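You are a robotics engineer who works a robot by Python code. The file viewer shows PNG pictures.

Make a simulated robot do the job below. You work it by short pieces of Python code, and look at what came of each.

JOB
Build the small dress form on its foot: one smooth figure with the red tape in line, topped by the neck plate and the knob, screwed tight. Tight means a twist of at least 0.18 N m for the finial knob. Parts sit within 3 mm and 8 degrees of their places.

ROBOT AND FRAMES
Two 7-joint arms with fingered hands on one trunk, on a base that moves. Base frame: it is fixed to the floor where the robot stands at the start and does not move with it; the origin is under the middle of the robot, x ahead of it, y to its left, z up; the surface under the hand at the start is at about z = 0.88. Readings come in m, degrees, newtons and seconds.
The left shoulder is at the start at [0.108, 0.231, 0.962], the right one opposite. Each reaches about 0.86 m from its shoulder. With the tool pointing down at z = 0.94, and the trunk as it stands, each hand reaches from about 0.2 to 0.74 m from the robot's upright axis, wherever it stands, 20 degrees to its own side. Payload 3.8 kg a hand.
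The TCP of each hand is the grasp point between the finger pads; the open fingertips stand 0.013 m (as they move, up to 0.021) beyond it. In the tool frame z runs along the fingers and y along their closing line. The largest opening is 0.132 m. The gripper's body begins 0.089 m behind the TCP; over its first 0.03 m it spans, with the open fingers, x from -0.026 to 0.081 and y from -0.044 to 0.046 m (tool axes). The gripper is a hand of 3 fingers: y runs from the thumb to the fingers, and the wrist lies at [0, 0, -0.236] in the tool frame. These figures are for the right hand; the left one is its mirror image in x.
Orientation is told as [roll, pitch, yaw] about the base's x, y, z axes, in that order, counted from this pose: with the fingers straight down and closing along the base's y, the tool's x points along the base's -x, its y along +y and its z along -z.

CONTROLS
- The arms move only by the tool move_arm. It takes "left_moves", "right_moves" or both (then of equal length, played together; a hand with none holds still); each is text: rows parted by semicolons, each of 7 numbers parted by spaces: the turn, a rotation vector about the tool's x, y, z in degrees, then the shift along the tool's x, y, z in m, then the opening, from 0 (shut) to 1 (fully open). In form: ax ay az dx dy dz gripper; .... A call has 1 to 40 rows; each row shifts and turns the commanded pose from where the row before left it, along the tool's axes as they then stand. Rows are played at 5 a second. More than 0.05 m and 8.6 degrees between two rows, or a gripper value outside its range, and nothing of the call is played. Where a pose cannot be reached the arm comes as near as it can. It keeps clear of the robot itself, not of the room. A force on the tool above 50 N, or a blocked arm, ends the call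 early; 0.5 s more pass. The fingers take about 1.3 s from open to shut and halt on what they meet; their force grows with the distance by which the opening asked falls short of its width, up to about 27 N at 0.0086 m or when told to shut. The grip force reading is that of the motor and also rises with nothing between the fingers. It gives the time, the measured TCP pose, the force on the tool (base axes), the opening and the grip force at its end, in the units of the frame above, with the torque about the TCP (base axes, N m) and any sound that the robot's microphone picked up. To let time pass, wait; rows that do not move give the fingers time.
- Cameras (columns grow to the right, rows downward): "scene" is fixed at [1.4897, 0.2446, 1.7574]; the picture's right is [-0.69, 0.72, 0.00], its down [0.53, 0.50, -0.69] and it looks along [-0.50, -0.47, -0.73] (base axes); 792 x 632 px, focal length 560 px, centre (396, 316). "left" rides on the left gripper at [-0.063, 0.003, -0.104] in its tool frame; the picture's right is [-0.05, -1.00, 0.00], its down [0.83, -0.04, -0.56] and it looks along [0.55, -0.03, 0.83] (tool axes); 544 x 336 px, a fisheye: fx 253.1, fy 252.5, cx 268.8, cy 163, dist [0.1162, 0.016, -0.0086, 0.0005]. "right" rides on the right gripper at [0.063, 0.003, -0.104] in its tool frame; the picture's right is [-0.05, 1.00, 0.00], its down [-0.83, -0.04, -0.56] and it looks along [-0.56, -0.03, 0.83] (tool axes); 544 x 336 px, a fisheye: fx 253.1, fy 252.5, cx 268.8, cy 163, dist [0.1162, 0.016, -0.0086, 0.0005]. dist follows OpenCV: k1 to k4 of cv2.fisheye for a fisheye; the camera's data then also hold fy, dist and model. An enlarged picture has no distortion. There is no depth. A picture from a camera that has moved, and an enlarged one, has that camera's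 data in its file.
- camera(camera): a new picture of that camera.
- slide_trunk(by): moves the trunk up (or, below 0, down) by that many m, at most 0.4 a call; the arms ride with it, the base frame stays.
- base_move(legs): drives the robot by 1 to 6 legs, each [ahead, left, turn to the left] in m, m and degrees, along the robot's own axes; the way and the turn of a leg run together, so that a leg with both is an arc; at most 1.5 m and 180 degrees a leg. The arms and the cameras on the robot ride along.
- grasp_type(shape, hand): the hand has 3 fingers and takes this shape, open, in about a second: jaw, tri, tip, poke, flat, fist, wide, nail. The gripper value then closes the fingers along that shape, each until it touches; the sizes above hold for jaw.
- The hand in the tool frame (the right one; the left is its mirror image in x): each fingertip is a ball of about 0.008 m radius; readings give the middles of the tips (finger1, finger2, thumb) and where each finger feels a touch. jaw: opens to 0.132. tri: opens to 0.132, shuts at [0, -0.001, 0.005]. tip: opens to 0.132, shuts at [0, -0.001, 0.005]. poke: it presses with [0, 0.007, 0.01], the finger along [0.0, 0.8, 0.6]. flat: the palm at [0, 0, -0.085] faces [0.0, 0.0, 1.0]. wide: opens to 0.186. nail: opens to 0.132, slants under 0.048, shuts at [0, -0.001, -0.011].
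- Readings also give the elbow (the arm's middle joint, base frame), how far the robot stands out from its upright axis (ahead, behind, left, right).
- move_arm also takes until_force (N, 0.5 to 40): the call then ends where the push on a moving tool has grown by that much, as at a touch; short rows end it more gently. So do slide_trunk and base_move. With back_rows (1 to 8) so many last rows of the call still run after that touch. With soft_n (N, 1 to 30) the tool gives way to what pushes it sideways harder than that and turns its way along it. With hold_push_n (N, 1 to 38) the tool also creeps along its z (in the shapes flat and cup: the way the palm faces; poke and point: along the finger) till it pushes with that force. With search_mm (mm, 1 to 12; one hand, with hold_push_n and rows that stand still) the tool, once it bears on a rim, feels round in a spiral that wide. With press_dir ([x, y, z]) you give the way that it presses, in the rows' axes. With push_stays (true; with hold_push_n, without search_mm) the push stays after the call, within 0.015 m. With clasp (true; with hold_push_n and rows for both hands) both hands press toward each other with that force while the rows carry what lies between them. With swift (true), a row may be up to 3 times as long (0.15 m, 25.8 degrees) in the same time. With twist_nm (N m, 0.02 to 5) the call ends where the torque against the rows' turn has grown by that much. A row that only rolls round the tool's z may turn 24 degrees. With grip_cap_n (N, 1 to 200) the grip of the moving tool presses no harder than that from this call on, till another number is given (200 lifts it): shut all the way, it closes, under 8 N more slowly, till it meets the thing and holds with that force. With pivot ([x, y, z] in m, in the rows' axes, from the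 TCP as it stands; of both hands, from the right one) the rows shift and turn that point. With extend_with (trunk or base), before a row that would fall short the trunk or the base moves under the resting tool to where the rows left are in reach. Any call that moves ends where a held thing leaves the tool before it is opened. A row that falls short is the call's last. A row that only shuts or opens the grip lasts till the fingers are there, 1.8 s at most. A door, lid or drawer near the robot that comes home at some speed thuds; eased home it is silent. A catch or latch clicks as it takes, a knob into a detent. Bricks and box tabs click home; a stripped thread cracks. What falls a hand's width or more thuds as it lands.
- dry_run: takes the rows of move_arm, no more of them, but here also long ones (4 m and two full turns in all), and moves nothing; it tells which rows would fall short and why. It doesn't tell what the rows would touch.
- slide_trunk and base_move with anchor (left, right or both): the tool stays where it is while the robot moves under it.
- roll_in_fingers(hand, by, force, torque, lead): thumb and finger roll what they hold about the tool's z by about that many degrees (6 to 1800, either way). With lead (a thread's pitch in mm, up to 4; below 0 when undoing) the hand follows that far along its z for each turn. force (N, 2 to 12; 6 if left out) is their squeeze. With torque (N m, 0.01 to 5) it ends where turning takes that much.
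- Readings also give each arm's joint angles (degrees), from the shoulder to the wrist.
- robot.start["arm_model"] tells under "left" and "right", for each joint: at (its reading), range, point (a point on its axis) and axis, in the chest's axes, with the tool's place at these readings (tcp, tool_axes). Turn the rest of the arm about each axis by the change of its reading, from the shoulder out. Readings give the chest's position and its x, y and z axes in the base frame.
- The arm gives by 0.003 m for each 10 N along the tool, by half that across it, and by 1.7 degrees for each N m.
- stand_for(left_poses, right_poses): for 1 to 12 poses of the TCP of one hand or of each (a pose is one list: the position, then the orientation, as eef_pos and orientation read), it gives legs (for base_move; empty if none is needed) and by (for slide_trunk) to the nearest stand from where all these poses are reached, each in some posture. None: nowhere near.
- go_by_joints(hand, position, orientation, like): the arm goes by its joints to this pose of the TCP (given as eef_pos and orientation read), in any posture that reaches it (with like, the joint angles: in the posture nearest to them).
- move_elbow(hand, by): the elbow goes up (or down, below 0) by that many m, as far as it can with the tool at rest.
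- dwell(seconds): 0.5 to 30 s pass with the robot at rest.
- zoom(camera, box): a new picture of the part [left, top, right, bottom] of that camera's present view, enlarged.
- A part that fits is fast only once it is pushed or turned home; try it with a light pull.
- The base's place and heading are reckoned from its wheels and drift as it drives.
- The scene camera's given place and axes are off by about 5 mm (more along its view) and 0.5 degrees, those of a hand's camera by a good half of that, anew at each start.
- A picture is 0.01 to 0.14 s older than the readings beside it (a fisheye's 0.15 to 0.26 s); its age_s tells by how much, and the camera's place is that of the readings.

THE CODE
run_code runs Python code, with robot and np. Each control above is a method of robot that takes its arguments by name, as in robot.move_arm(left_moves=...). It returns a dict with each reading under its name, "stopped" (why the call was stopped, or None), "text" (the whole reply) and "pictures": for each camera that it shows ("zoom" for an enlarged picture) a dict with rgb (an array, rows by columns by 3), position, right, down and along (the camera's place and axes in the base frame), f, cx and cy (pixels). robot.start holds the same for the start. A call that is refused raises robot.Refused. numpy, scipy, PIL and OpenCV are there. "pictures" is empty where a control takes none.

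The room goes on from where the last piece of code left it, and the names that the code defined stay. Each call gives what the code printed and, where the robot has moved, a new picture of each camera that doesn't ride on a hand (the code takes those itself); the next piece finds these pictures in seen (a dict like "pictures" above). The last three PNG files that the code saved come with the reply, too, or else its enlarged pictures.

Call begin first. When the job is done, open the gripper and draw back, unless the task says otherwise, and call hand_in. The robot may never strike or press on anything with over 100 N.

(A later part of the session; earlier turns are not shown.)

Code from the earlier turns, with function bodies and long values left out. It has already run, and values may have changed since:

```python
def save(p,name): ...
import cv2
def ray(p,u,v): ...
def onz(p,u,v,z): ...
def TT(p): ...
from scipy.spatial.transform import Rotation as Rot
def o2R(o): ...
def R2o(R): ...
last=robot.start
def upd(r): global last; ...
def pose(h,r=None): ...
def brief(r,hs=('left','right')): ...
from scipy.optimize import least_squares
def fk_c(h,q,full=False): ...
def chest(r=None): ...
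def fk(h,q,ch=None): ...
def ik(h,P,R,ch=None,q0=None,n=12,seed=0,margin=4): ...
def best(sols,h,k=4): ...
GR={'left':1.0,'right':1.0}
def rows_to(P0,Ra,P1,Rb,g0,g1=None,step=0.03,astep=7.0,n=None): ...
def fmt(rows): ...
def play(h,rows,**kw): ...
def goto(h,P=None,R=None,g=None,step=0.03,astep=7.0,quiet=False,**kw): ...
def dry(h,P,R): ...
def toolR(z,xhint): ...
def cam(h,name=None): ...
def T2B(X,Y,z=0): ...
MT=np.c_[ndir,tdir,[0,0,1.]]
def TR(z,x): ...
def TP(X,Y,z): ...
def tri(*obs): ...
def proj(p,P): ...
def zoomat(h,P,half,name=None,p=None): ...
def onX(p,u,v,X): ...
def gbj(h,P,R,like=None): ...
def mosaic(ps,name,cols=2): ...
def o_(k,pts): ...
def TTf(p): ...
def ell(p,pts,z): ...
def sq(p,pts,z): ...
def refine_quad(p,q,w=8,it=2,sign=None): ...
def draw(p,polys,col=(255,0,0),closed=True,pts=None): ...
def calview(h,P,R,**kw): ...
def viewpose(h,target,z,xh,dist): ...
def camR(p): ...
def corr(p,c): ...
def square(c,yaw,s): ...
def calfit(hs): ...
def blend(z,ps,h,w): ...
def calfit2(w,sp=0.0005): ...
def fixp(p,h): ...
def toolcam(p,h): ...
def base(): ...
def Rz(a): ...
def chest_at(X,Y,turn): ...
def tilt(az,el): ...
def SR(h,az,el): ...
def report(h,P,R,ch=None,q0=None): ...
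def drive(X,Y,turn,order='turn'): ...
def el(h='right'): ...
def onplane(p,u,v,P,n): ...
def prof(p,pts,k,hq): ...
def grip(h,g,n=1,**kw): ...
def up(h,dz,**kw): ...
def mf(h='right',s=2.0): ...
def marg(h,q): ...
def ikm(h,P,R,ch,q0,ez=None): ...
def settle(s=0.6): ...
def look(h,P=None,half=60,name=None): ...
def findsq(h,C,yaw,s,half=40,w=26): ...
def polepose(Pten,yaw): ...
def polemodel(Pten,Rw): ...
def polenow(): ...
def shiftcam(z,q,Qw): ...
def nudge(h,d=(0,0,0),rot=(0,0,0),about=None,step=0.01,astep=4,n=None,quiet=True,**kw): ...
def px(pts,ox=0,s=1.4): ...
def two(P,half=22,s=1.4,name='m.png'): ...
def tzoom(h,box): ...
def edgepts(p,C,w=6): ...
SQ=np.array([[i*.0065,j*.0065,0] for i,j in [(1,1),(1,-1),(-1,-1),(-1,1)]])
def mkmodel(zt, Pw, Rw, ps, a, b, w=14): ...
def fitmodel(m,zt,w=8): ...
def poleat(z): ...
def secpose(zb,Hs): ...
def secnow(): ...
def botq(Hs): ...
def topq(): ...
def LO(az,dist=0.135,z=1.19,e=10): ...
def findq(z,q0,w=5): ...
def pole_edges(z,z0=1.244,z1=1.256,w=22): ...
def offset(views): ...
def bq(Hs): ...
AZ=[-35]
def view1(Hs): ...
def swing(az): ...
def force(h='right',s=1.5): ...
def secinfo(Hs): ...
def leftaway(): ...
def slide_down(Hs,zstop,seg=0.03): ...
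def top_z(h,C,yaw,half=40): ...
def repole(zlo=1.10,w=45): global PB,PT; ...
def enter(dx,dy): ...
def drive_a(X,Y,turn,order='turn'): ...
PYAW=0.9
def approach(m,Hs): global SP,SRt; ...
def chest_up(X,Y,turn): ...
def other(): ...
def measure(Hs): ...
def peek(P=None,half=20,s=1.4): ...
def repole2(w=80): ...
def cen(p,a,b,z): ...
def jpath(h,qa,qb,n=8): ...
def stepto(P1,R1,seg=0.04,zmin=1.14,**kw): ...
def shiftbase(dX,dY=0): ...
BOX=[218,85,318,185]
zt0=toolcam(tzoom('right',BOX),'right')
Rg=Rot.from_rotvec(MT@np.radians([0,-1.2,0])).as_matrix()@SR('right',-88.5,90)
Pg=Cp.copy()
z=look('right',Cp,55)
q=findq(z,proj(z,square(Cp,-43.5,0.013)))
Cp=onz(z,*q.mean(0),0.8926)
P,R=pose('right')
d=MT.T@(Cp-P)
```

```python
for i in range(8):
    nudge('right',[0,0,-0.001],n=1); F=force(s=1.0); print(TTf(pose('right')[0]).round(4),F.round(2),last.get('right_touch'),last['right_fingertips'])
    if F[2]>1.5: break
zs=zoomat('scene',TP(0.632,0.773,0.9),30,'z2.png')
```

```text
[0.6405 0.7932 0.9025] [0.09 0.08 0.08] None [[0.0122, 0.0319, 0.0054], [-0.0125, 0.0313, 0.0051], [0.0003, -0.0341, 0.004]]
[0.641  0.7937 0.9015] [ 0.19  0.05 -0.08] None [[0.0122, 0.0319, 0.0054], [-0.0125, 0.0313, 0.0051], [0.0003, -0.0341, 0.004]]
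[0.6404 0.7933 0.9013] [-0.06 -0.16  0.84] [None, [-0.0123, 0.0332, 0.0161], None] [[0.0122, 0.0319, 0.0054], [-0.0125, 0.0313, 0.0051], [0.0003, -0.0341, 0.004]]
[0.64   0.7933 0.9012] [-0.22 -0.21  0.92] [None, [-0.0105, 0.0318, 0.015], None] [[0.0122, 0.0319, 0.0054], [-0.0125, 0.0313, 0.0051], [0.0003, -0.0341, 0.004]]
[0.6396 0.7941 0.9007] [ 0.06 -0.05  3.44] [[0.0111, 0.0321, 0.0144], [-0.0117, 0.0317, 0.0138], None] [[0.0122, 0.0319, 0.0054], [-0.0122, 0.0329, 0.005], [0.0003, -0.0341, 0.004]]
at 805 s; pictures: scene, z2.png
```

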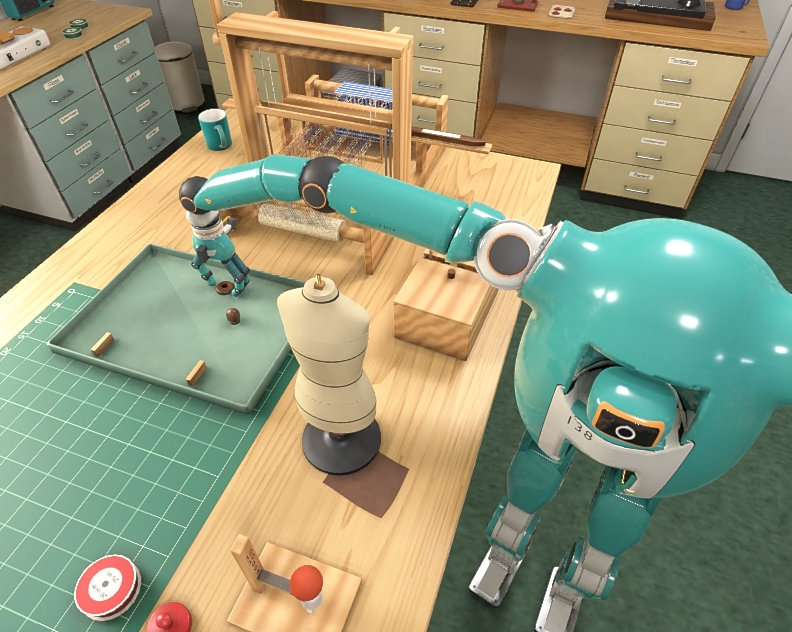

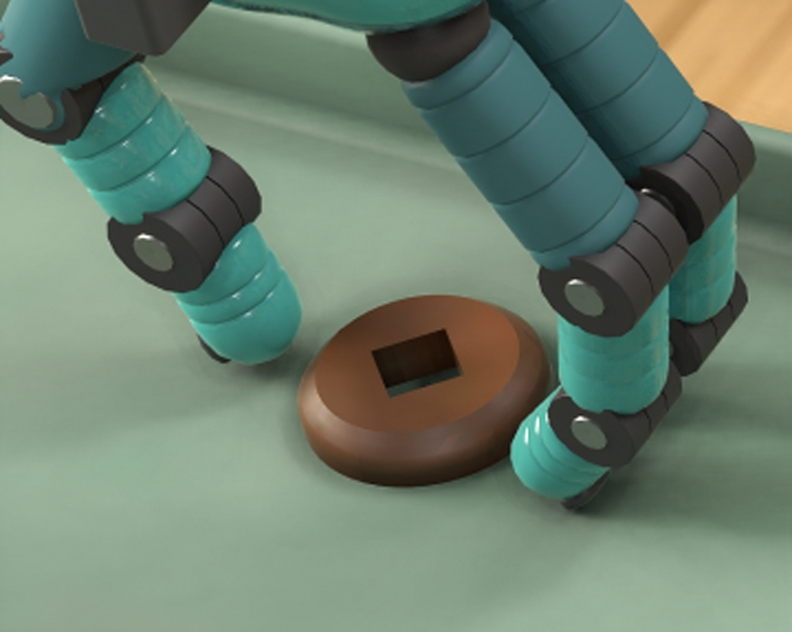

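```python
nudge('right',[0,0,0.06],step=0.01)
r=upd(robot.grasp_type(shape='nail',hand='right')); GR['right']=1.0
r=grip('right',0.35); settle(); print(last['right_fingertips'])
P,R=pose('right'); Pg=Cp.copy(); Pg[2]=0.9; Pg-=Rg[:,1]*0.0007
print(dry('right',Pg-[0,0,0.015],Rg)[:150])
r=goto('right',Pg,Rg,step=0.006,until_force=3); settle(); el()
z=look('right',Cp,60); q=findq(z,proj(z,square(Cp,-43.5,0.013))); print(sq(z,q,0.8926)); Cp=onz(z,*q.mean(0),0.8926); P,R=pose('right'); print('plate in tool',(R.T@(Cp-P)).round(4),(MT.T@R).round(3))
zs=zoomat('scene',TP(0.632,0.773,0.9),30,'z2.png'); look('right',name='r.png');
```

```text
t 810.2 stopped None
  right [1.1197, -0.6596, 0.9584] [-1.0, 0.0, 26.1] F [0.7, -0.3, -0.9] T [-0.05, 0.0, -0.04] w 0.0475 gf 0.0 q [56.6, 107.8, -120.1, 37.4, -20.2, 71.1, 2.1]
  tips [[0.0122, 0.0299, -0.0118], [-0.012, 0.0305, -0.0109], [0.0003, -0.0325, -0.0099]] {}
[[0.0121, 0.031, -0.0115], [-0.0123, 0.0318, -0.0106], [0.0004, -0.0322, -0.0113]]
every row is in reach
right fingertips at the last pose, as now bent (base frame): [[1.096, -0.64, 0.896], [1.117, -0.63, 0.896], [1.134, -0.691, 0.89
t 813.5 stopped None
  right [1.1199, -0.6624, 0.9016] [-1.1, 0.1, 26.2] F [0.0, -0.6, 0.1] T [-0.04, -0.04, 0.03] w 0.0483 gf 0.1 q [45.3, 100.7, -121.8, 34.9, -6.2, 66.2, -2.4]
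  elbow [0.353 0.797 1.224] tcp [0.6425 0.7929 0.9016]
(array([0.6413, 0.7938]), array([13.1, 13. , 13.1, 13.1]), -43.5)
plate in tool [-0.0008  0.0014  0.0091] [[ 0.031 -0.999  0.019]
 [-1.    -0.031  0.001]
 [ 0.    -0.019 -1.   ]]
at 815 s; pictures: scene, z2.png, r.png
```

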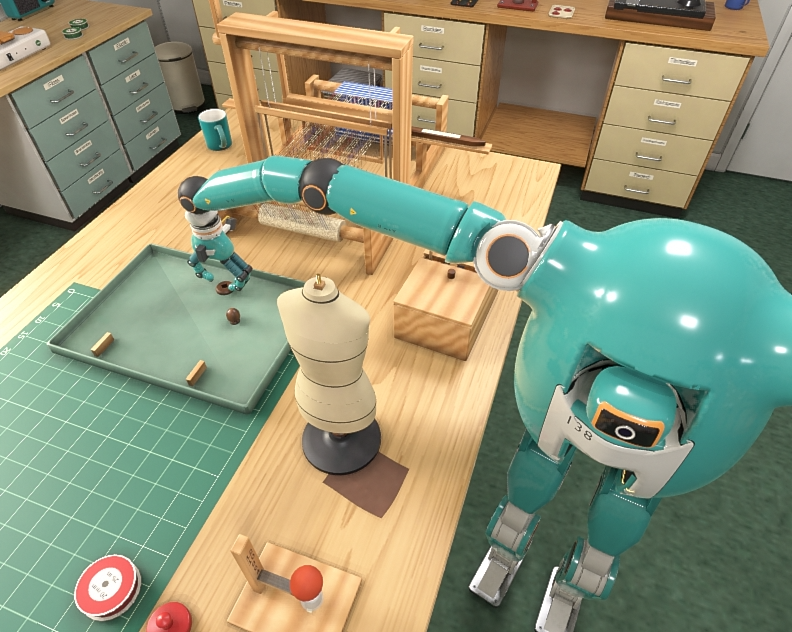

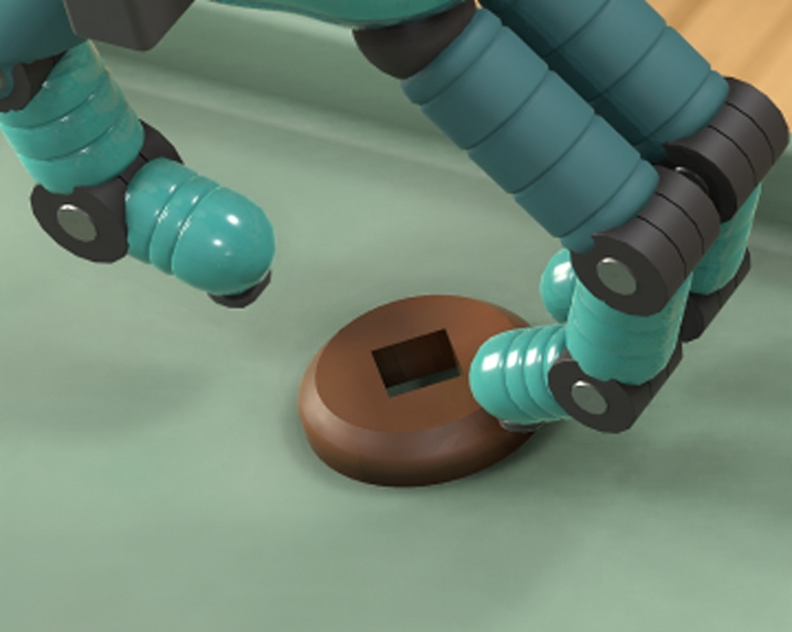

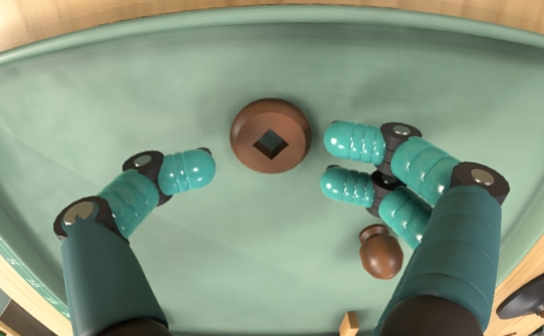

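```python
nudge('right',[-0.0003,0.0006,-0.005],rot=[0,1.0,0],n=3); settle(); print((MT.T@pose('right')[1]).round(3),last['right_joint angles'])
nudge('right',[0,0,-0.007],step=0.002)
for i in range(9):
    nudge('right',[0,0,-0.001],n=1); F=force(s=0.8); print(TTf(pose('right')[0]).round(4),F.round(2),last.get('right_touch'))
    if F[2]>1.5: break
z=look('right',Cp,60); q=findq(z,proj(z,square(Cp,-43.5,0.013))); print(sq(z,q,0.8926),sq(z,q,0.894)); P,R=pose('right'); Cp=onz(z,*q.mean(0),0.8926); print('plate in tool',(R.T@(Cp-P)).round(4))
zs=zoomat('scene',TP(0.632,0.773,0.9),30,'z2.png'); look('right',Cp,90,name='r.png');
```

```text
[[ 0.031 -0.999  0.009]
 [-1.    -0.031  0.006]
 [-0.005 -0.009 -1.   ]] [43.1, 99.0, -121.5, 32.4, -3.7, 67.7, -3.1]
[0.6434 0.7943 0.8882] [ 0.05 -0.11  0.02] None
[0.6426 0.7941 0.8863] [0.03 0.03 0.11] None
[0.643  0.7946 0.8869] [0.03 0.09 0.14] None
[0.6425 0.7934 0.8862] [-0.08  0.1   0.13] None
[0.6429 0.7928 0.8837] [ 0.13  0.1  -0.13] None
[0.6429 0.7928 0.8837] [ 0.15  0.15 -0.02] None
[0.6418 0.7934 0.884 ] [-0.    0.07  2.81] [[0.0131, 0.0269, -0.0028], [-0.01, 0.0268, -0.0019], None]
(array([0.641 , 0.7945]), array([13.1, 13.1, 13.1, 13.1]), -43.6) (array([0.641 , 0.7936]), array([12.9, 12.9, 12.9, 12.9]), -43.6)
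plate in tool [-0.001   0.0008 -0.0086]
at 827 s; pictures: scene, z2.png, r.png
```

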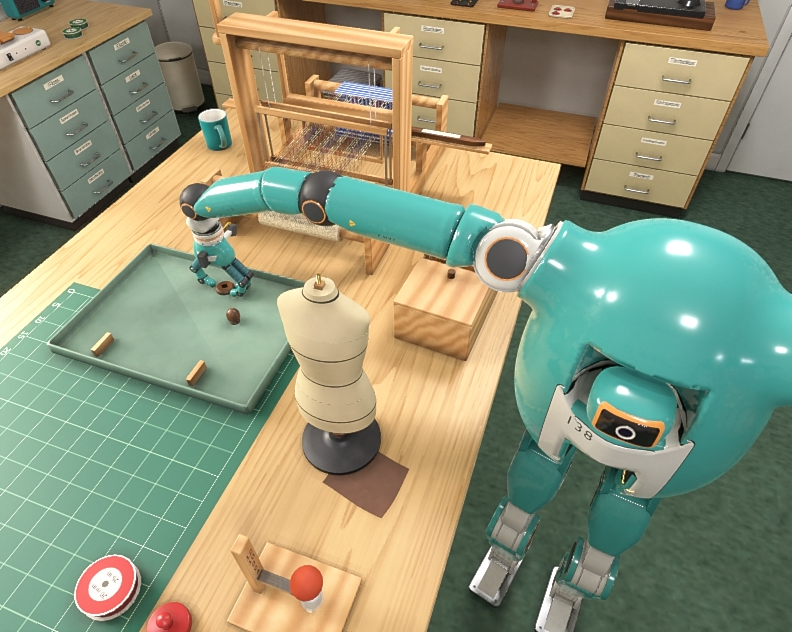

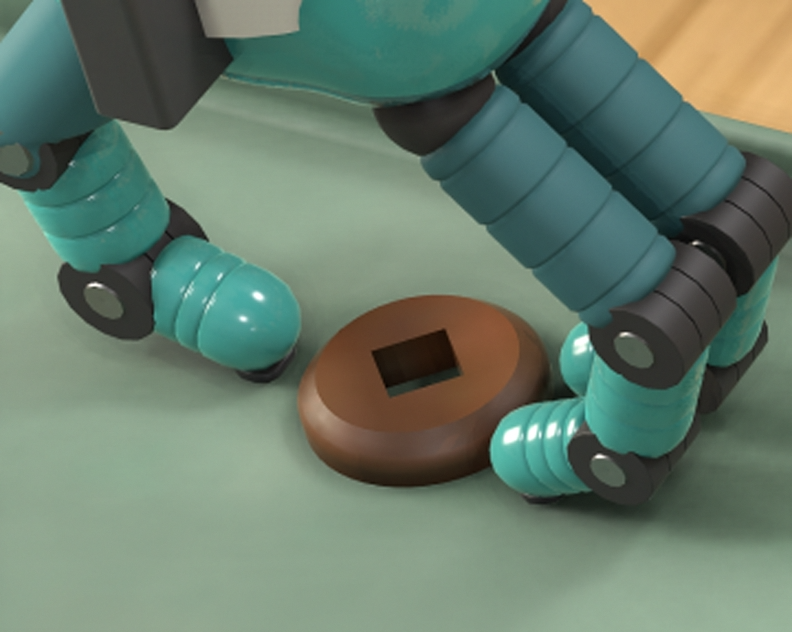

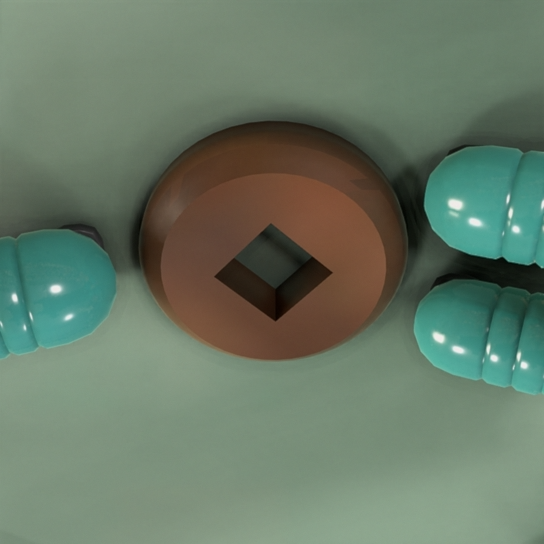

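```python
BOX=[208,95,332,219]
zt0=toolcam(tzoom('right',BOX),'right'); Pw=onz(z,*q.mean(0),0.8933)
def mkmodel2(zt,Pw,Rw,ps,r_):
    P,R=ps; Pt=R.T@(Pw-P); Rt=R.T@Rw
    q=findq(zt,proj(zt,Pt+SQ@Rt.T)); Q=np.array([Rt.T@(onplane(zt,*u,Pt,Rt[:,2])-Pt) for u in q]); Pt=Pt+Rt@Q.mean(0); d=np.roll(Q,-1,0)-Q; an=np.degrees(np.angle(np.exp(4j*np.arctan2(d[:,1],d[:,0])).sum())/4); Rt=Rt@Rz(an)
    H=np.array([Rt.T@(onplane(zt,*u,Pt,Rt[:,2])-Pt) for u in q]); print(np.linalg.norm(d,axis=1).round(4),an)
    th=np.linspace(0,2*np.pi,72,endpoint=False); O=np.c_[r_*np.cos(th),r_*np.sin(th),0*th]
    E,_=edgepts(zt,proj(zt,Pt+O@Rt.T),5); O2=np.array([Rt.T@(onplane(zt,*u,Pt,Rt[:,2])-Pt) for u in E]); rr=np.median(np.linalg.norm(O2,axis=1)); print('r',rr)
    return dict(O=O*rr/r_,H=H,P=Pt,R=Rt)
mP=mkmodel2(zt0,Pw,MT@Rz(-43.5),pose('right'),0.0173); i0=draw(zt0,[proj(zt0,mP['P']+mP[k]@mP['R'].T) for k in 'OH'])
r=grip('right',0.0,n=6,grip_cap_n=5,hold_push_n=3)
a=look('right',Cp,90); zs0=zoomat('scene',TP(0.632,0.773,0.9),30)
r=nudge('right',[0,0,0.024],step=0.008,quiet=False); settle(); print(last.get('right_touch'),last['right_grip_width'],last['right_gripper_force'],last['right_fingertips'])
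b=look('right',pose('right')[0],90); mosaic([i0,a,b],'m.png',3); zs=zoomat('scene',TP(0.632,0.773,0.91),30,'z2.png')
```

```text
[0.013  0.0131 0.0131 0.013 ] -0.1516716656558253
r 0.017366292441145098
t 828.9 stopped None
  right [1.1201, -0.6621, 0.8837] [-0.6, -0.3, 26.1] F [0.5, 0.4, 3.1] T [-0.02, -0.01, -0.03] w 0.0345 gf 5.2 q [39.7, 97.0, -120.8, 30.6, -0.8, 67.3, -4.0]
  tips [[0.0117, 0.0255, -0.0115], [-0.0118, 0.0238, -0.0113], [-0.0009, -0.0277, -0.0112]] {'right_touch': [[0.0077, 0.0202, -0.0047], [-0.0075, 0.0203, -0.0035], [0.0007, -0.0208, -0.0062]]}
  stopped: None F [ 0.   0.8 -0.7] tcp [0.6436 0.7947 0.9052] None
[[0.0066, 0.0196, -0.0045], [-0.0075, 0.0194, -0.0043], [0.0015, -0.0211, -0.0036]] 0.0339 5.5 [[0.0117, 0.0255, -0.0115], [-0.0118, 0.0238, -0.0113], [-0.0009, -0.0277, -0.0112]]
at 832 s; pictures: scene, m.png, z2.png
```

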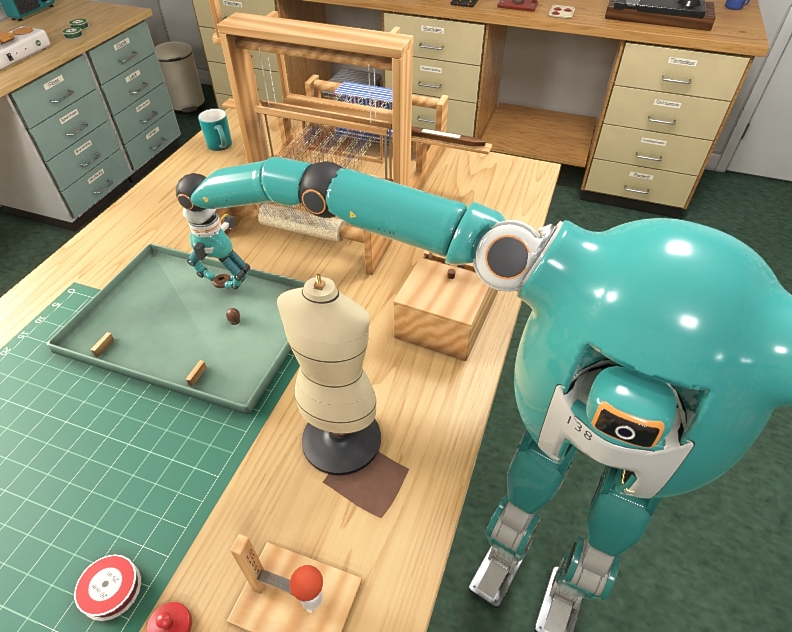

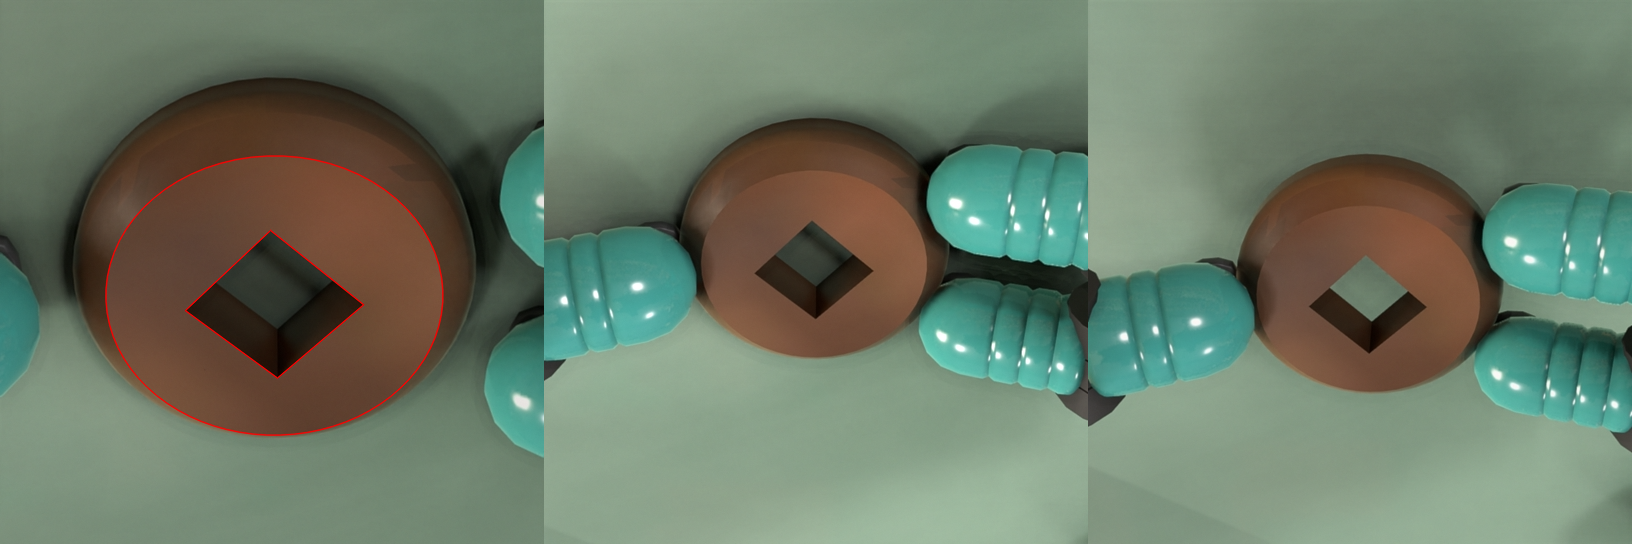

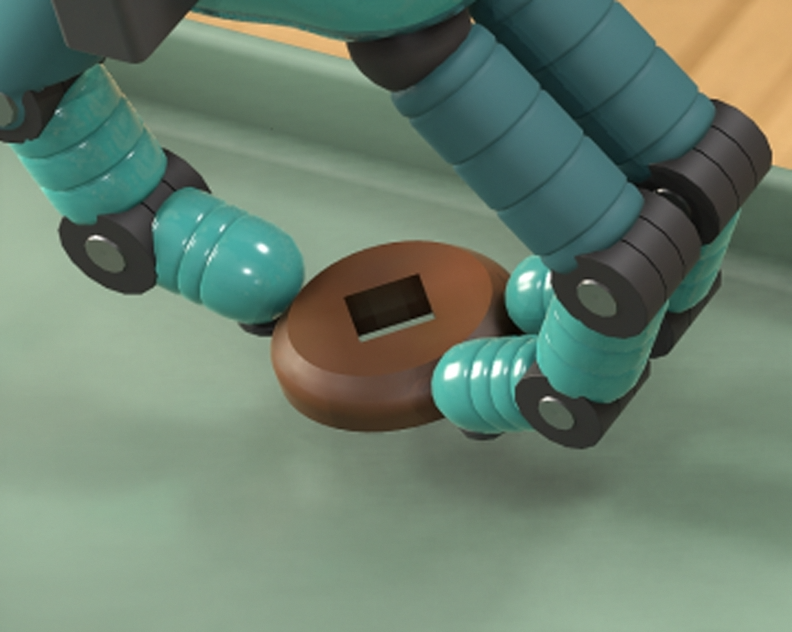

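```python
def fitP(m=None):
    zt=toolcam(tzoom('right',BOX),'right'); m=dict(m or mP)
    q=refine_quad(zt,proj(zt,m['P']+m['H']@m['R'].T),w=14,it=3)
    c=onplane(zt,*q.mean(0),m['P'],m['R'][:,2]); c0=onplane(zt,*proj(zt,m['P']+m['H']@m['R'].T).mean(0),m['P'],m['R'][:,2]); m['P']=m['P']+c-c0; print('pre',((c-c0)*1000).round(1))
    return fitmodel(m,zt,w=6)
SP,SRt,i1=fitP(); upd(robot.dwell(seconds=8)); SP,SRt,i2=fitP(); mosaic([i1,i2],'m.png'); print(SP.round(4),SRt.round(3),last['right_grip_width'])
```

```text
pre [ 0.6 -1.   0. ]
code20:15: RuntimeWarning: invalid value encountered in divide
  j=np.argmax(g);m=(g>0.7*g[j])&(np.abs(s-s[j])<2.5);pts.append(x+n*np.sum(s[m]*g[m])/np.sum(g[m]))
code20:17: RuntimeWarning: invalid value encountered in divide
  q=np.array([(lambda h:h[:2]/h[2])(np.cross(L[i-1],L[i])) for i in range(4)]); w=max(3,w/2)
Traceback (most recent call last):
  File "code134", line 7, in <module>
    SP,SRt,i1=fitP(); upd(robot.dwell(seconds=8)); SP,SRt,i2=fitP(); mosaic([i1,i2],'m.png'); print(SP.round(4),SRt.round(3),last['right_grip_width'])
              ~~~~^^
  File "code134", line 6, in fitP
    return fitmodel(m,zt,w=6)
  File "code65", line 26, in fitmodel
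    o=least_squares(res,np.zeros(6),loss='soft_l1',f_scale=0.5,x_scale='jac'); Pt=Pt+o.x[:3];Rt=Rt@Rot.from_rotvec(o.x[3:]).as_matrix()
ValueError: Residuals are not finite in the initial point.
at 832 s; pictures: 1054_zoom.png
```

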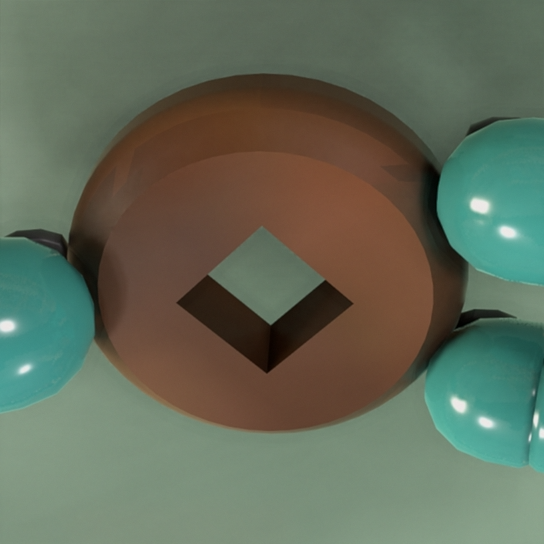

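```python
def fitP(box=None):
    zt=toolcam(tzoom('right',box or BOX),'right'); m=mP; Pt,Rt=m['P'].copy(),m['R'].copy()
    q=refine_quad(zt,proj(zt,Pt+m['H']@Rt.T),w=14,it=3); Pt=Pt+onplane(zt,*q.mean(0),Pt,Rt[:,2])-onplane(zt,*proj(zt,Pt+m['H']@Rt.T).mean(0),Pt,Rt[:,2])
    for ww in (5,4):
        E,N=edgepts(zt,proj(zt,Pt+m['O']@Rt.T),ww)
        def res(x):
            R=Rt@Rot.from_rotvec(x[3:]).as_matrix();P=Pt+x[:3]
            return np.r_[np.sum((proj(zt,P+m['O']@R.T)-E)*N,1),2*(proj(zt,P+m['H']@R.T)-q).ravel()]
        o=least_squares(res,np.zeros(6),loss='soft_l1',f_scale=0.5,x_scale='jac'); Pt=Pt+o.x[:3];Rt=Rt@Rot.from_rotvec(o.x[3:]).as_matrix()
    print('shift mm',((Pt-m['P'])*1000).round(1),'rot',Rot.from_matrix(m['R'].T@Rt).as_rotvec(degrees=True).round(2))
    return Pt,Rt,draw(zt,[proj(zt,Pt+m['O']@Rt.T),proj(zt,Pt+m['H']@Rt.T)])
SP,SRt,i1=fitP(); upd(robot.dwell(seconds=8)); SP,SRt,i2=fitP(); mosaic([i1,i2],'m.png'); print(SP.round(4),SRt.round(3),last['right_grip_width'])
```

```text
shift mm [ 0.2 -1.   0.5] rot [-1.28  2.12 -0.92]
shift mm [ 0.2 -1.   0.5] rot [-1.24  2.09 -0.89]
[-0.0008 -0.0006 -0.0088] [[ 0.722 -0.692  0.006]
 [-0.691 -0.722 -0.044]
 [ 0.035  0.028 -0.999]] 0.0339
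at 841 s; pictures: scene, m.png
```

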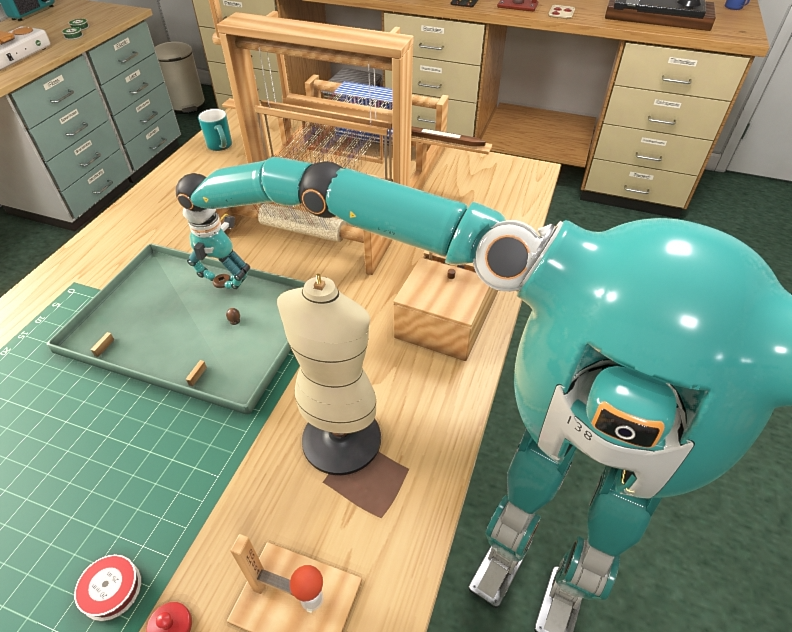

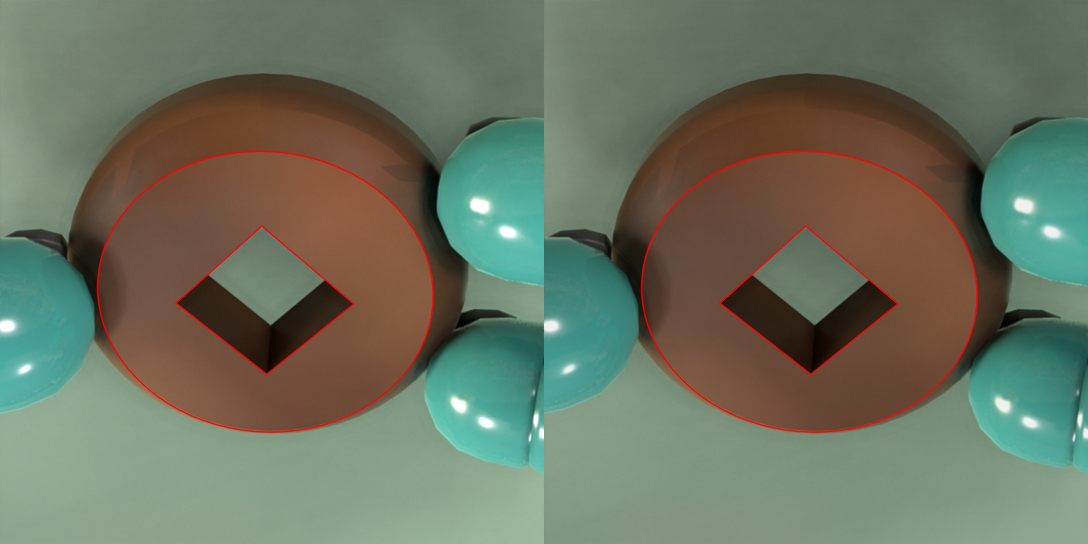

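```python
ok=stepto(TP(0.63,0.8,1.0),SR('right',-80,90),step=0.015) and stepto(TP(0.6,0.81,1.08),SR('right',-50,88),step=0.02)
if ok:
    shiftbase(-0.08)
    r=drive_a(-0.27,0.87,45)
    SP,SRt,i1=fitP()
```

```text
[0.638 0.795 0.937] [0.348 0.79  1.252] [  51.  106. -119.   37.  -16.   70.   -2.]
[0.635 0.799 0.969] [0.343 0.782 1.264] [  56.  110. -115.   39.  -26.   73.   -1.]
[0.63 0.8  1.  ] [0.336 0.769 1.28 ] [  59.  113. -109.   41.  -34.   77.   -1.]
[0.62  0.804 1.026] [0.328 0.748 1.299] [  62.  118. -102.   47.  -44.   79.   -6.]
[0.61  0.806 1.051] [0.32  0.739 1.311] [ 62. 121. -95.  50. -50.  82. -12.]
[0.601 0.811 1.082] [0.31  0.723 1.317] [ 66. 124. -90.  54. -58.  86. -16.]
base None [-0.284  0.85   0.   ] 79.8
  elbow [0.234 0.724 1.321] tcp [0.5234 0.811  1.0822]
base [-0.285  0.851  0.   ] 55.0 None
t 854.1 stopped None
  right [1.0876, -0.5446, 1.0886] [-0.7, 1.6, 63.9] F [-0.6, -0.4, 0.0] T [0.04, 0.01, -0.02] w 0.0338 gf 5.0 q [86.3, 80.2, -66.7, 29.4, -91.7, 101.3, -16.0]
  elbow [0.238 0.722 1.262] tcp [0.522  0.8123 1.0886]
shift mm [ 0.3 -1.   0.7] rot [-0.44  2.61 -0.97]
at 855 s; pictures: scene, 1069_zoom.png
```

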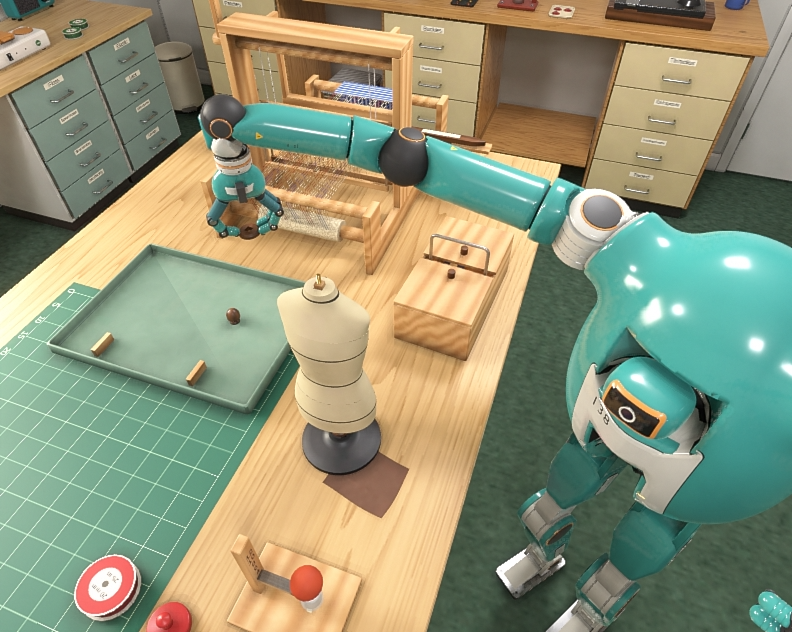

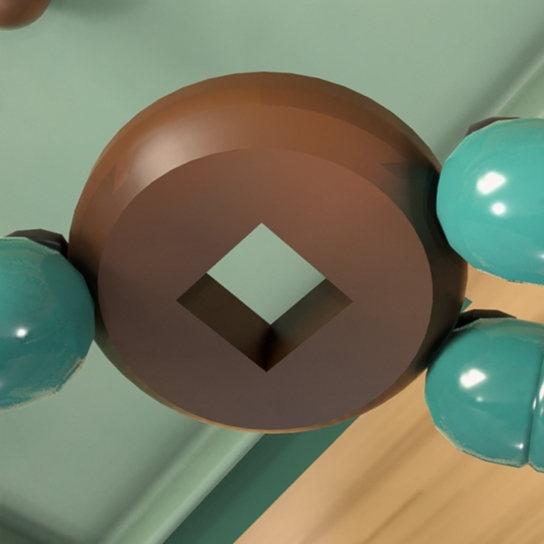

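```python
ok=stepto(TP(0.4,0.83,1.12),SR('right',-45,88),step=0.02)
if ok:
    r=drive_a(-0.27,0.9,25)
    ok=stepto(TP(0.3,0.85,1.15),SR('right',-45,88),step=0.02)
    r=drive_a(-0.255,1.15,0); el('left')
    SP,SRt,i1=fitP(); print(last['trunk travel left (down, up)'])
```

```text
[0.49  0.814 1.101] [0.234 0.666 1.27 ] [ 82.  90. -64.  52. -86. 101.  -5.]
[0.462 0.823 1.105] [0.221 0.649 1.272] [ 80.  94. -63.  62. -84. 102.   1.]
[0.43  0.823 1.113] [0.218 0.626 1.279] [ 79.  98. -62.  72. -80. 102.   6.]
[0.4   0.83  1.119] [0.208 0.61  1.286] [ 79. 101. -61.  81. -78. 102.  11.]
base [-0.271  0.9    0.   ] 24.9 None
t 865.1 stopped None
  right [1.0533, -0.4256, 1.1233] [-0.1, 2.8, 69.7] F [0.3, -0.4, 0.2] T [0.02, -0.03, 0.01] w 0.0334 gf 5.0 q [97.0, 55.3, -63.3, 51.7, -92.5, 107.0, -3.1]
  elbow [0.161 0.668 1.27 ] tcp [0.3995 0.8303 1.1233]
[0.365 0.838 1.14 ] [0.152 0.637 1.291] [100.  62. -69.  65. -84. 105.   6.]
[0.33  0.844 1.141] [0.151 0.624 1.296] [101.  64. -70.  74. -80. 105.  13.]
[0.301 0.849 1.151] [0.145 0.615 1.302] [102.  66. -69.  81. -78. 106.  19.]
base [-0.255  1.139  0.   ] 0.3 None
t 877.0 stopped None
  right [1.0224, -0.3328, 1.1521] [0.4, 2.3, 69.4] F [0.1, -0.3, -0.7] T [0.01, -0.03, -0.02] w 0.0334 gf 5.3 q [102.6, 58.3, -69.7, 61.7, -83.4, 106.4, -18.0]
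  elbow [0.032 0.744 1.296] tcp [0.3022 0.8405 1.1521]
  elbow [-0.153  1.681  1.261] tcp [0.1742 1.3913 1.2663]
shift mm [ 0.4 -1.2  0.6] rot [ 0.25  2.97 -1.03]
[-0.484, -0.003]
at 878 s; pictures: scene, 1081_zoom.png
```

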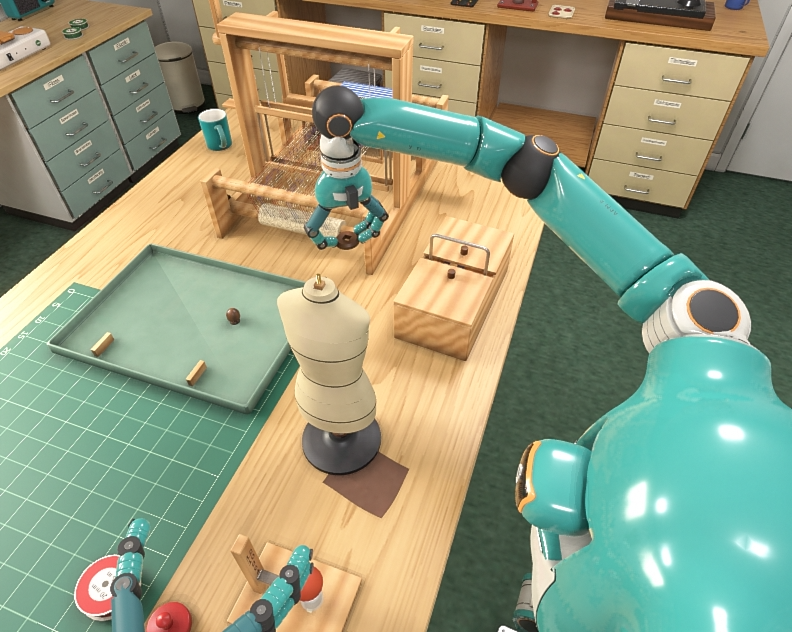

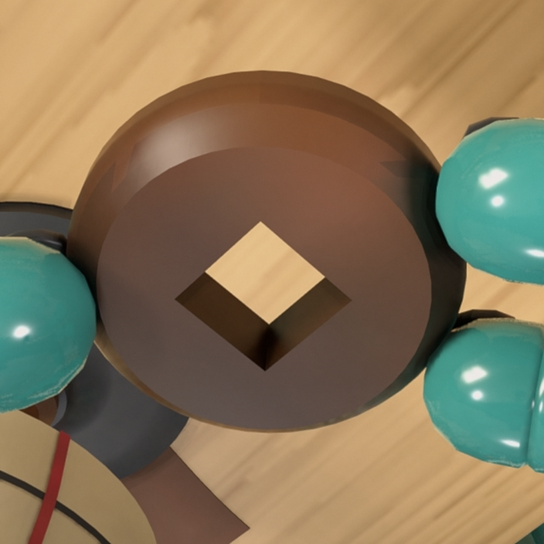

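```python
def LO(az,dist=0.18,z=1.287,e=20):
    a=np.radians(az); Rr_=TR(tilt(az,e),[0,0,1]); c=TTf(poleat(1.26)); return TP(c[0]-dist*np.cos(a),c[1]-dist*np.sin(a),z),Rr_
def platepose(zb,xy=None):
    Rw=MT@Rz(PYAW-0); 
    c=[ (Rw@Rz(90*k))@SRt.T for k in range(4)]; Rn=pose('right')[1]; R=min(c,key=lambda R:np.linalg.norm(R-Rn))
    top=(poleat(zb) if xy is None else TP(xy[0],xy[1],zb))+[0,0,0.009]; return top-R@SP,R
P,R=platepose(1.295,(0.245,0.93)); print((MT.T@R).round(2),dry('right',P,R)[:200])
r=goto('right',P,R,step=0.02); el()
for az in (-62,-100): print(az,dry('left',*LO(az))[:120])
goto('left',*LO(-80,dist=0.24),quiet=True); AZ[0]=-80; AZS=(-62,-100); swing(-100)
s1=look('left',poleat(1.262),40); swing(-62); s2=look('left',poleat(1.262),40); mosaic([s1,s2],'m.png'); brief(last,('left',))
```

```text
[[ 0.73 -0.68  0.05]
 [-0.68 -0.73  0.  ]
 [ 0.04 -0.04 -1.  ]] every row is in reach
right fingertips at the last pose, as now bent (base frame): [[1.05, -0.245, 1.313], [1.058, -0.223, 1.312], [1.103, -0.25, 1.316]]
t 880.0 stopped None
  right [1.0773, -0.2395, 1.307] [-2.8, 2.7, 71.8] F [-0.1, -0.2, -0.2] T [-0.01, 0.02, 0.01] w 0.0334 gf 5.1 q [130.9, 55.4, -90.5, 60.1, -60.9, 109.5, -12.7]
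  elbow [-0.009  0.791  1.415] tcp [0.24  0.929 1.307]
-62 every row is in reach
left fingertips at the last pose, as now bent (base frame): [[1.236, -0.005, 1.274], [1.231, -0.01
-100 every row is in reach
left fingertips at the last pose, as now bent (base frame): [[1.341, -0.076, 1.273], [1.333, -0.07
t 886.0 stopped None
  left [1.2935, -0.0497, 1.285] [-0.1, 69.9, 52.1] F [-0.3, 0.4, 0.7] T [-0.02, 0.0, 0.0] w 0.132 gf 0.0 q [106.7, 90.4, -71.2, 127.1, -60.3, 25.8, 89.5]
at 886 s; pictures: scene, m.png
```

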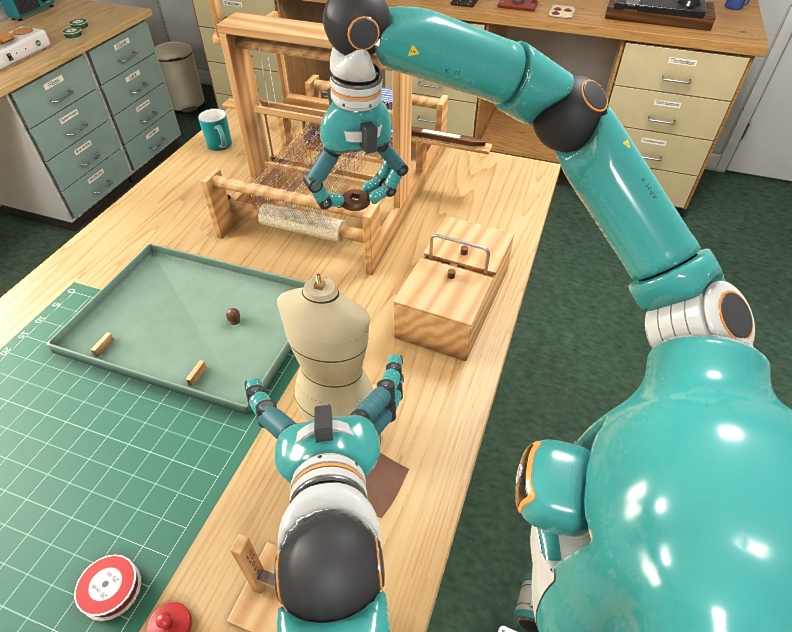

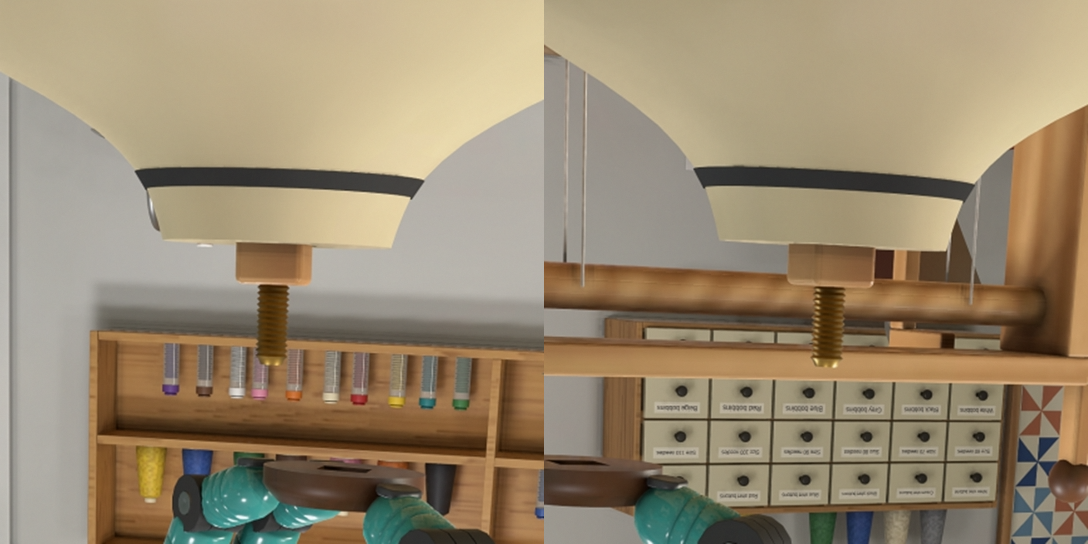

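```python
for n,a,b in [('tip',(270,365),(826,367)),('sq',(273,285),(829,287)),('neck',(277,243),(833,246))]:
    x,e=tri((s1,*a),(s2,b[0]-544,b[1])); print(n,TTf(x).round(4),e)
    if n=='sq': SQT=x
    if n=='tip': STUD=x
    if n=='neck': NECK=x
PT=SQT.copy(); PB=SQT.copy(); PB[2]=0.9121
P,R=platepose(1.292); r=goto('right',P,R,step=0.015,quiet=True); settle()
P,R=platepose(1.281); r=goto('right',P,R,step=0.003); el()
def pv(name='m.png',half=24):
    z1=look('left',poleat(1.272),half); z2=look('right',poleat(1.268),62)
    mosaic([cv2.resize(draw(z,[]),None,fx=1.4,fy=1.4,interpolation=cv2.INTER_CUBIC) for z in (z1,z2)],name); return z1,z2
z1,z2=pv(half=30)
```

```text
tip [0.2421 1.0503 1.2761] [0.0002, 0.0002]
sq [0.2421 1.05   1.2622] [0.0002, 0.0002]
neck [0.2426 1.0499 1.255 ] [0.0001, 0.0001]
t 889.9 stopped None
  right [1.1868, -0.195, 1.2813] [-1.7, 2.2, 71.9] F [-0.3, -0.6, -0.6] T [0.0, 0.0, 0.01] w 0.0334 gf 5.3 q [130.7, 40.7, -88.2, 55.3, -59.2, 106.8, -2.8]
  elbow [0.019 0.87  1.407] tcp [0.2447 1.0471 1.2813]
at 891 s; pictures: scene, m.png
```

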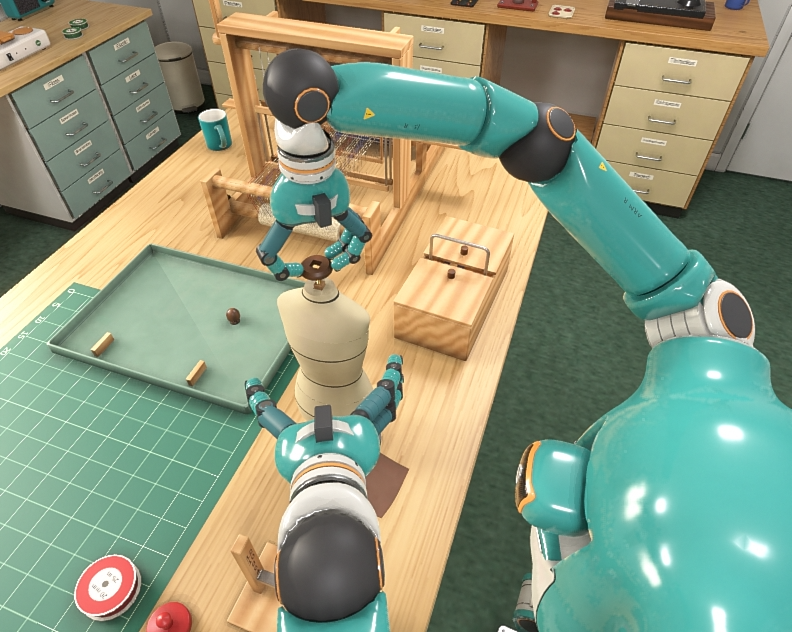

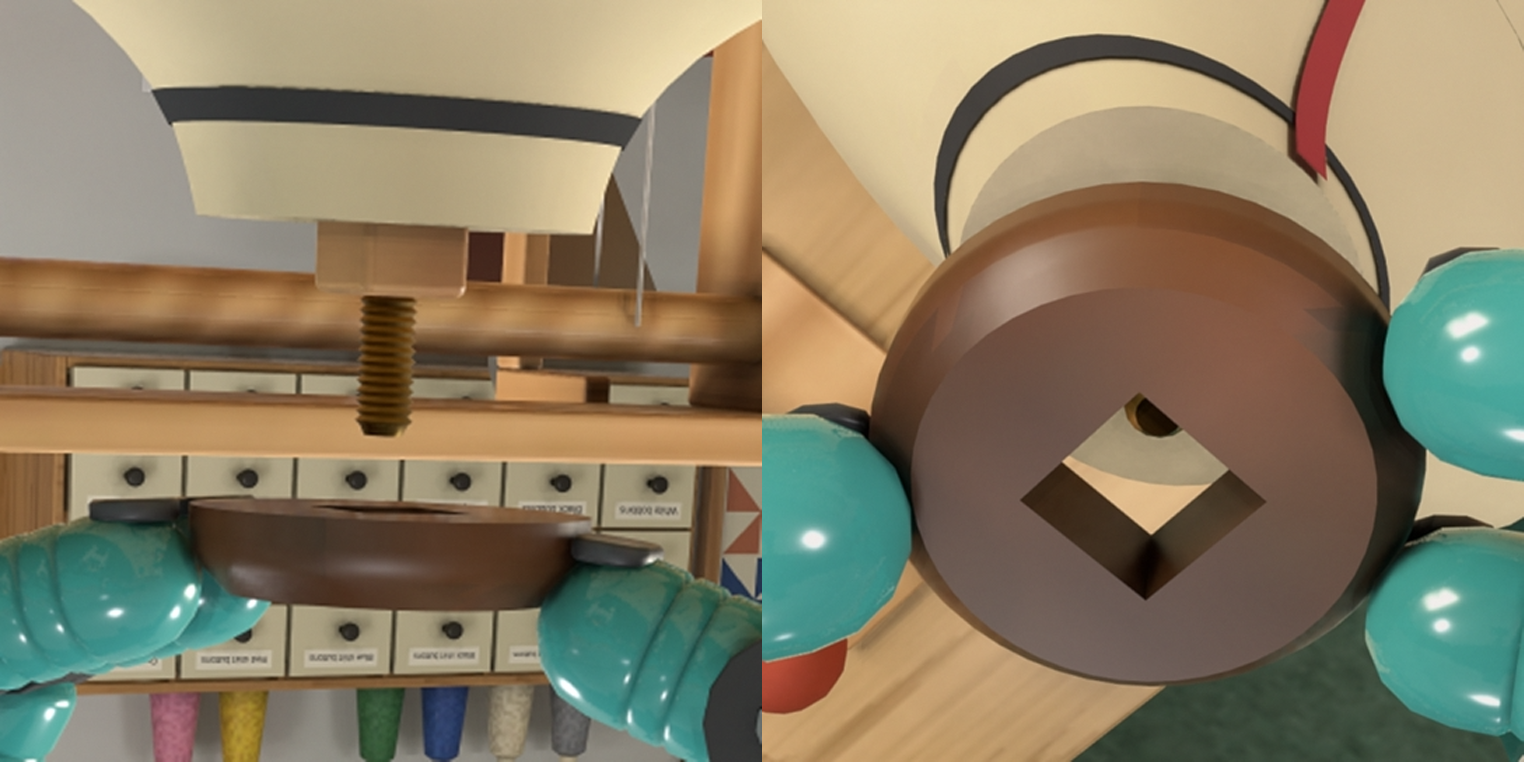

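```python
SP,SRt,_=fitP()
Pn,Rn=secnow(); cb=Pn-Rn[:,2]*0.009
st=onz(z2,*px([(1158,412)],762)[0],STUD[2]); print('right cam: hole - stud',(MT.T@(cb-st)*1000).round(1),'yaw',np.degrees(np.arctan2(*(MT.T@Rn)[[1,0],0])).round(1),(MT.T@Rn[:,2]).round(3))
a=onplane(z1,*px([(390.5,512)])[0],STUD,z1['along']*[1,1,0]); b=onplane(z1,*px([(384,435)])[0],STUD,z1['along']*[1,1,0]); print('left cam',(MT.T@(a-b)*1000).round(1))
d=MT.T@(cb-st)
```

```text
shift mm [ 0.6 -1.2  0.4] rot [ 0.56  1.86 -1.17]
right cam: hole - stud [2.  0.2 5.3] yaw 1.0 [-0.017  0.001  1.   ]
left cam [0.9 0.5 7.8]
at 891 s; pictures: 1107_zoom.png
```

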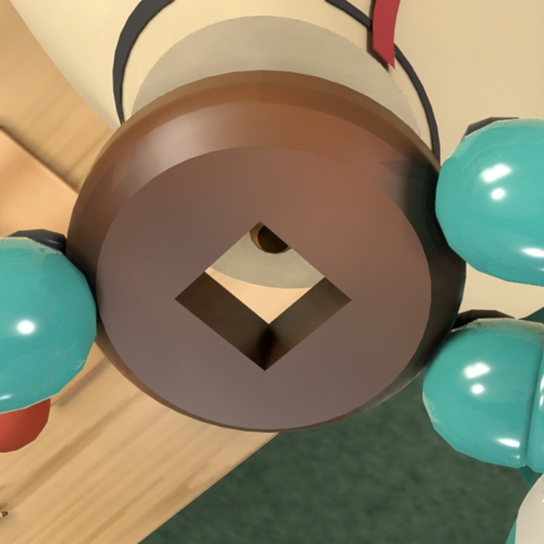

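```python
nudge('right',[-0.0017,0.001,-0.002],n=2)
r=nudge('right',[0,0,-0.015],step=0.0015,until_force=2,quiet=False)
z1,z2=pv(half=30)
```

```text
stopped: None F [ 0.3 -0.1 -0.1] tcp [0.2407 1.0508 1.2643] None
at 894 s; pictures: scene, m.png
```

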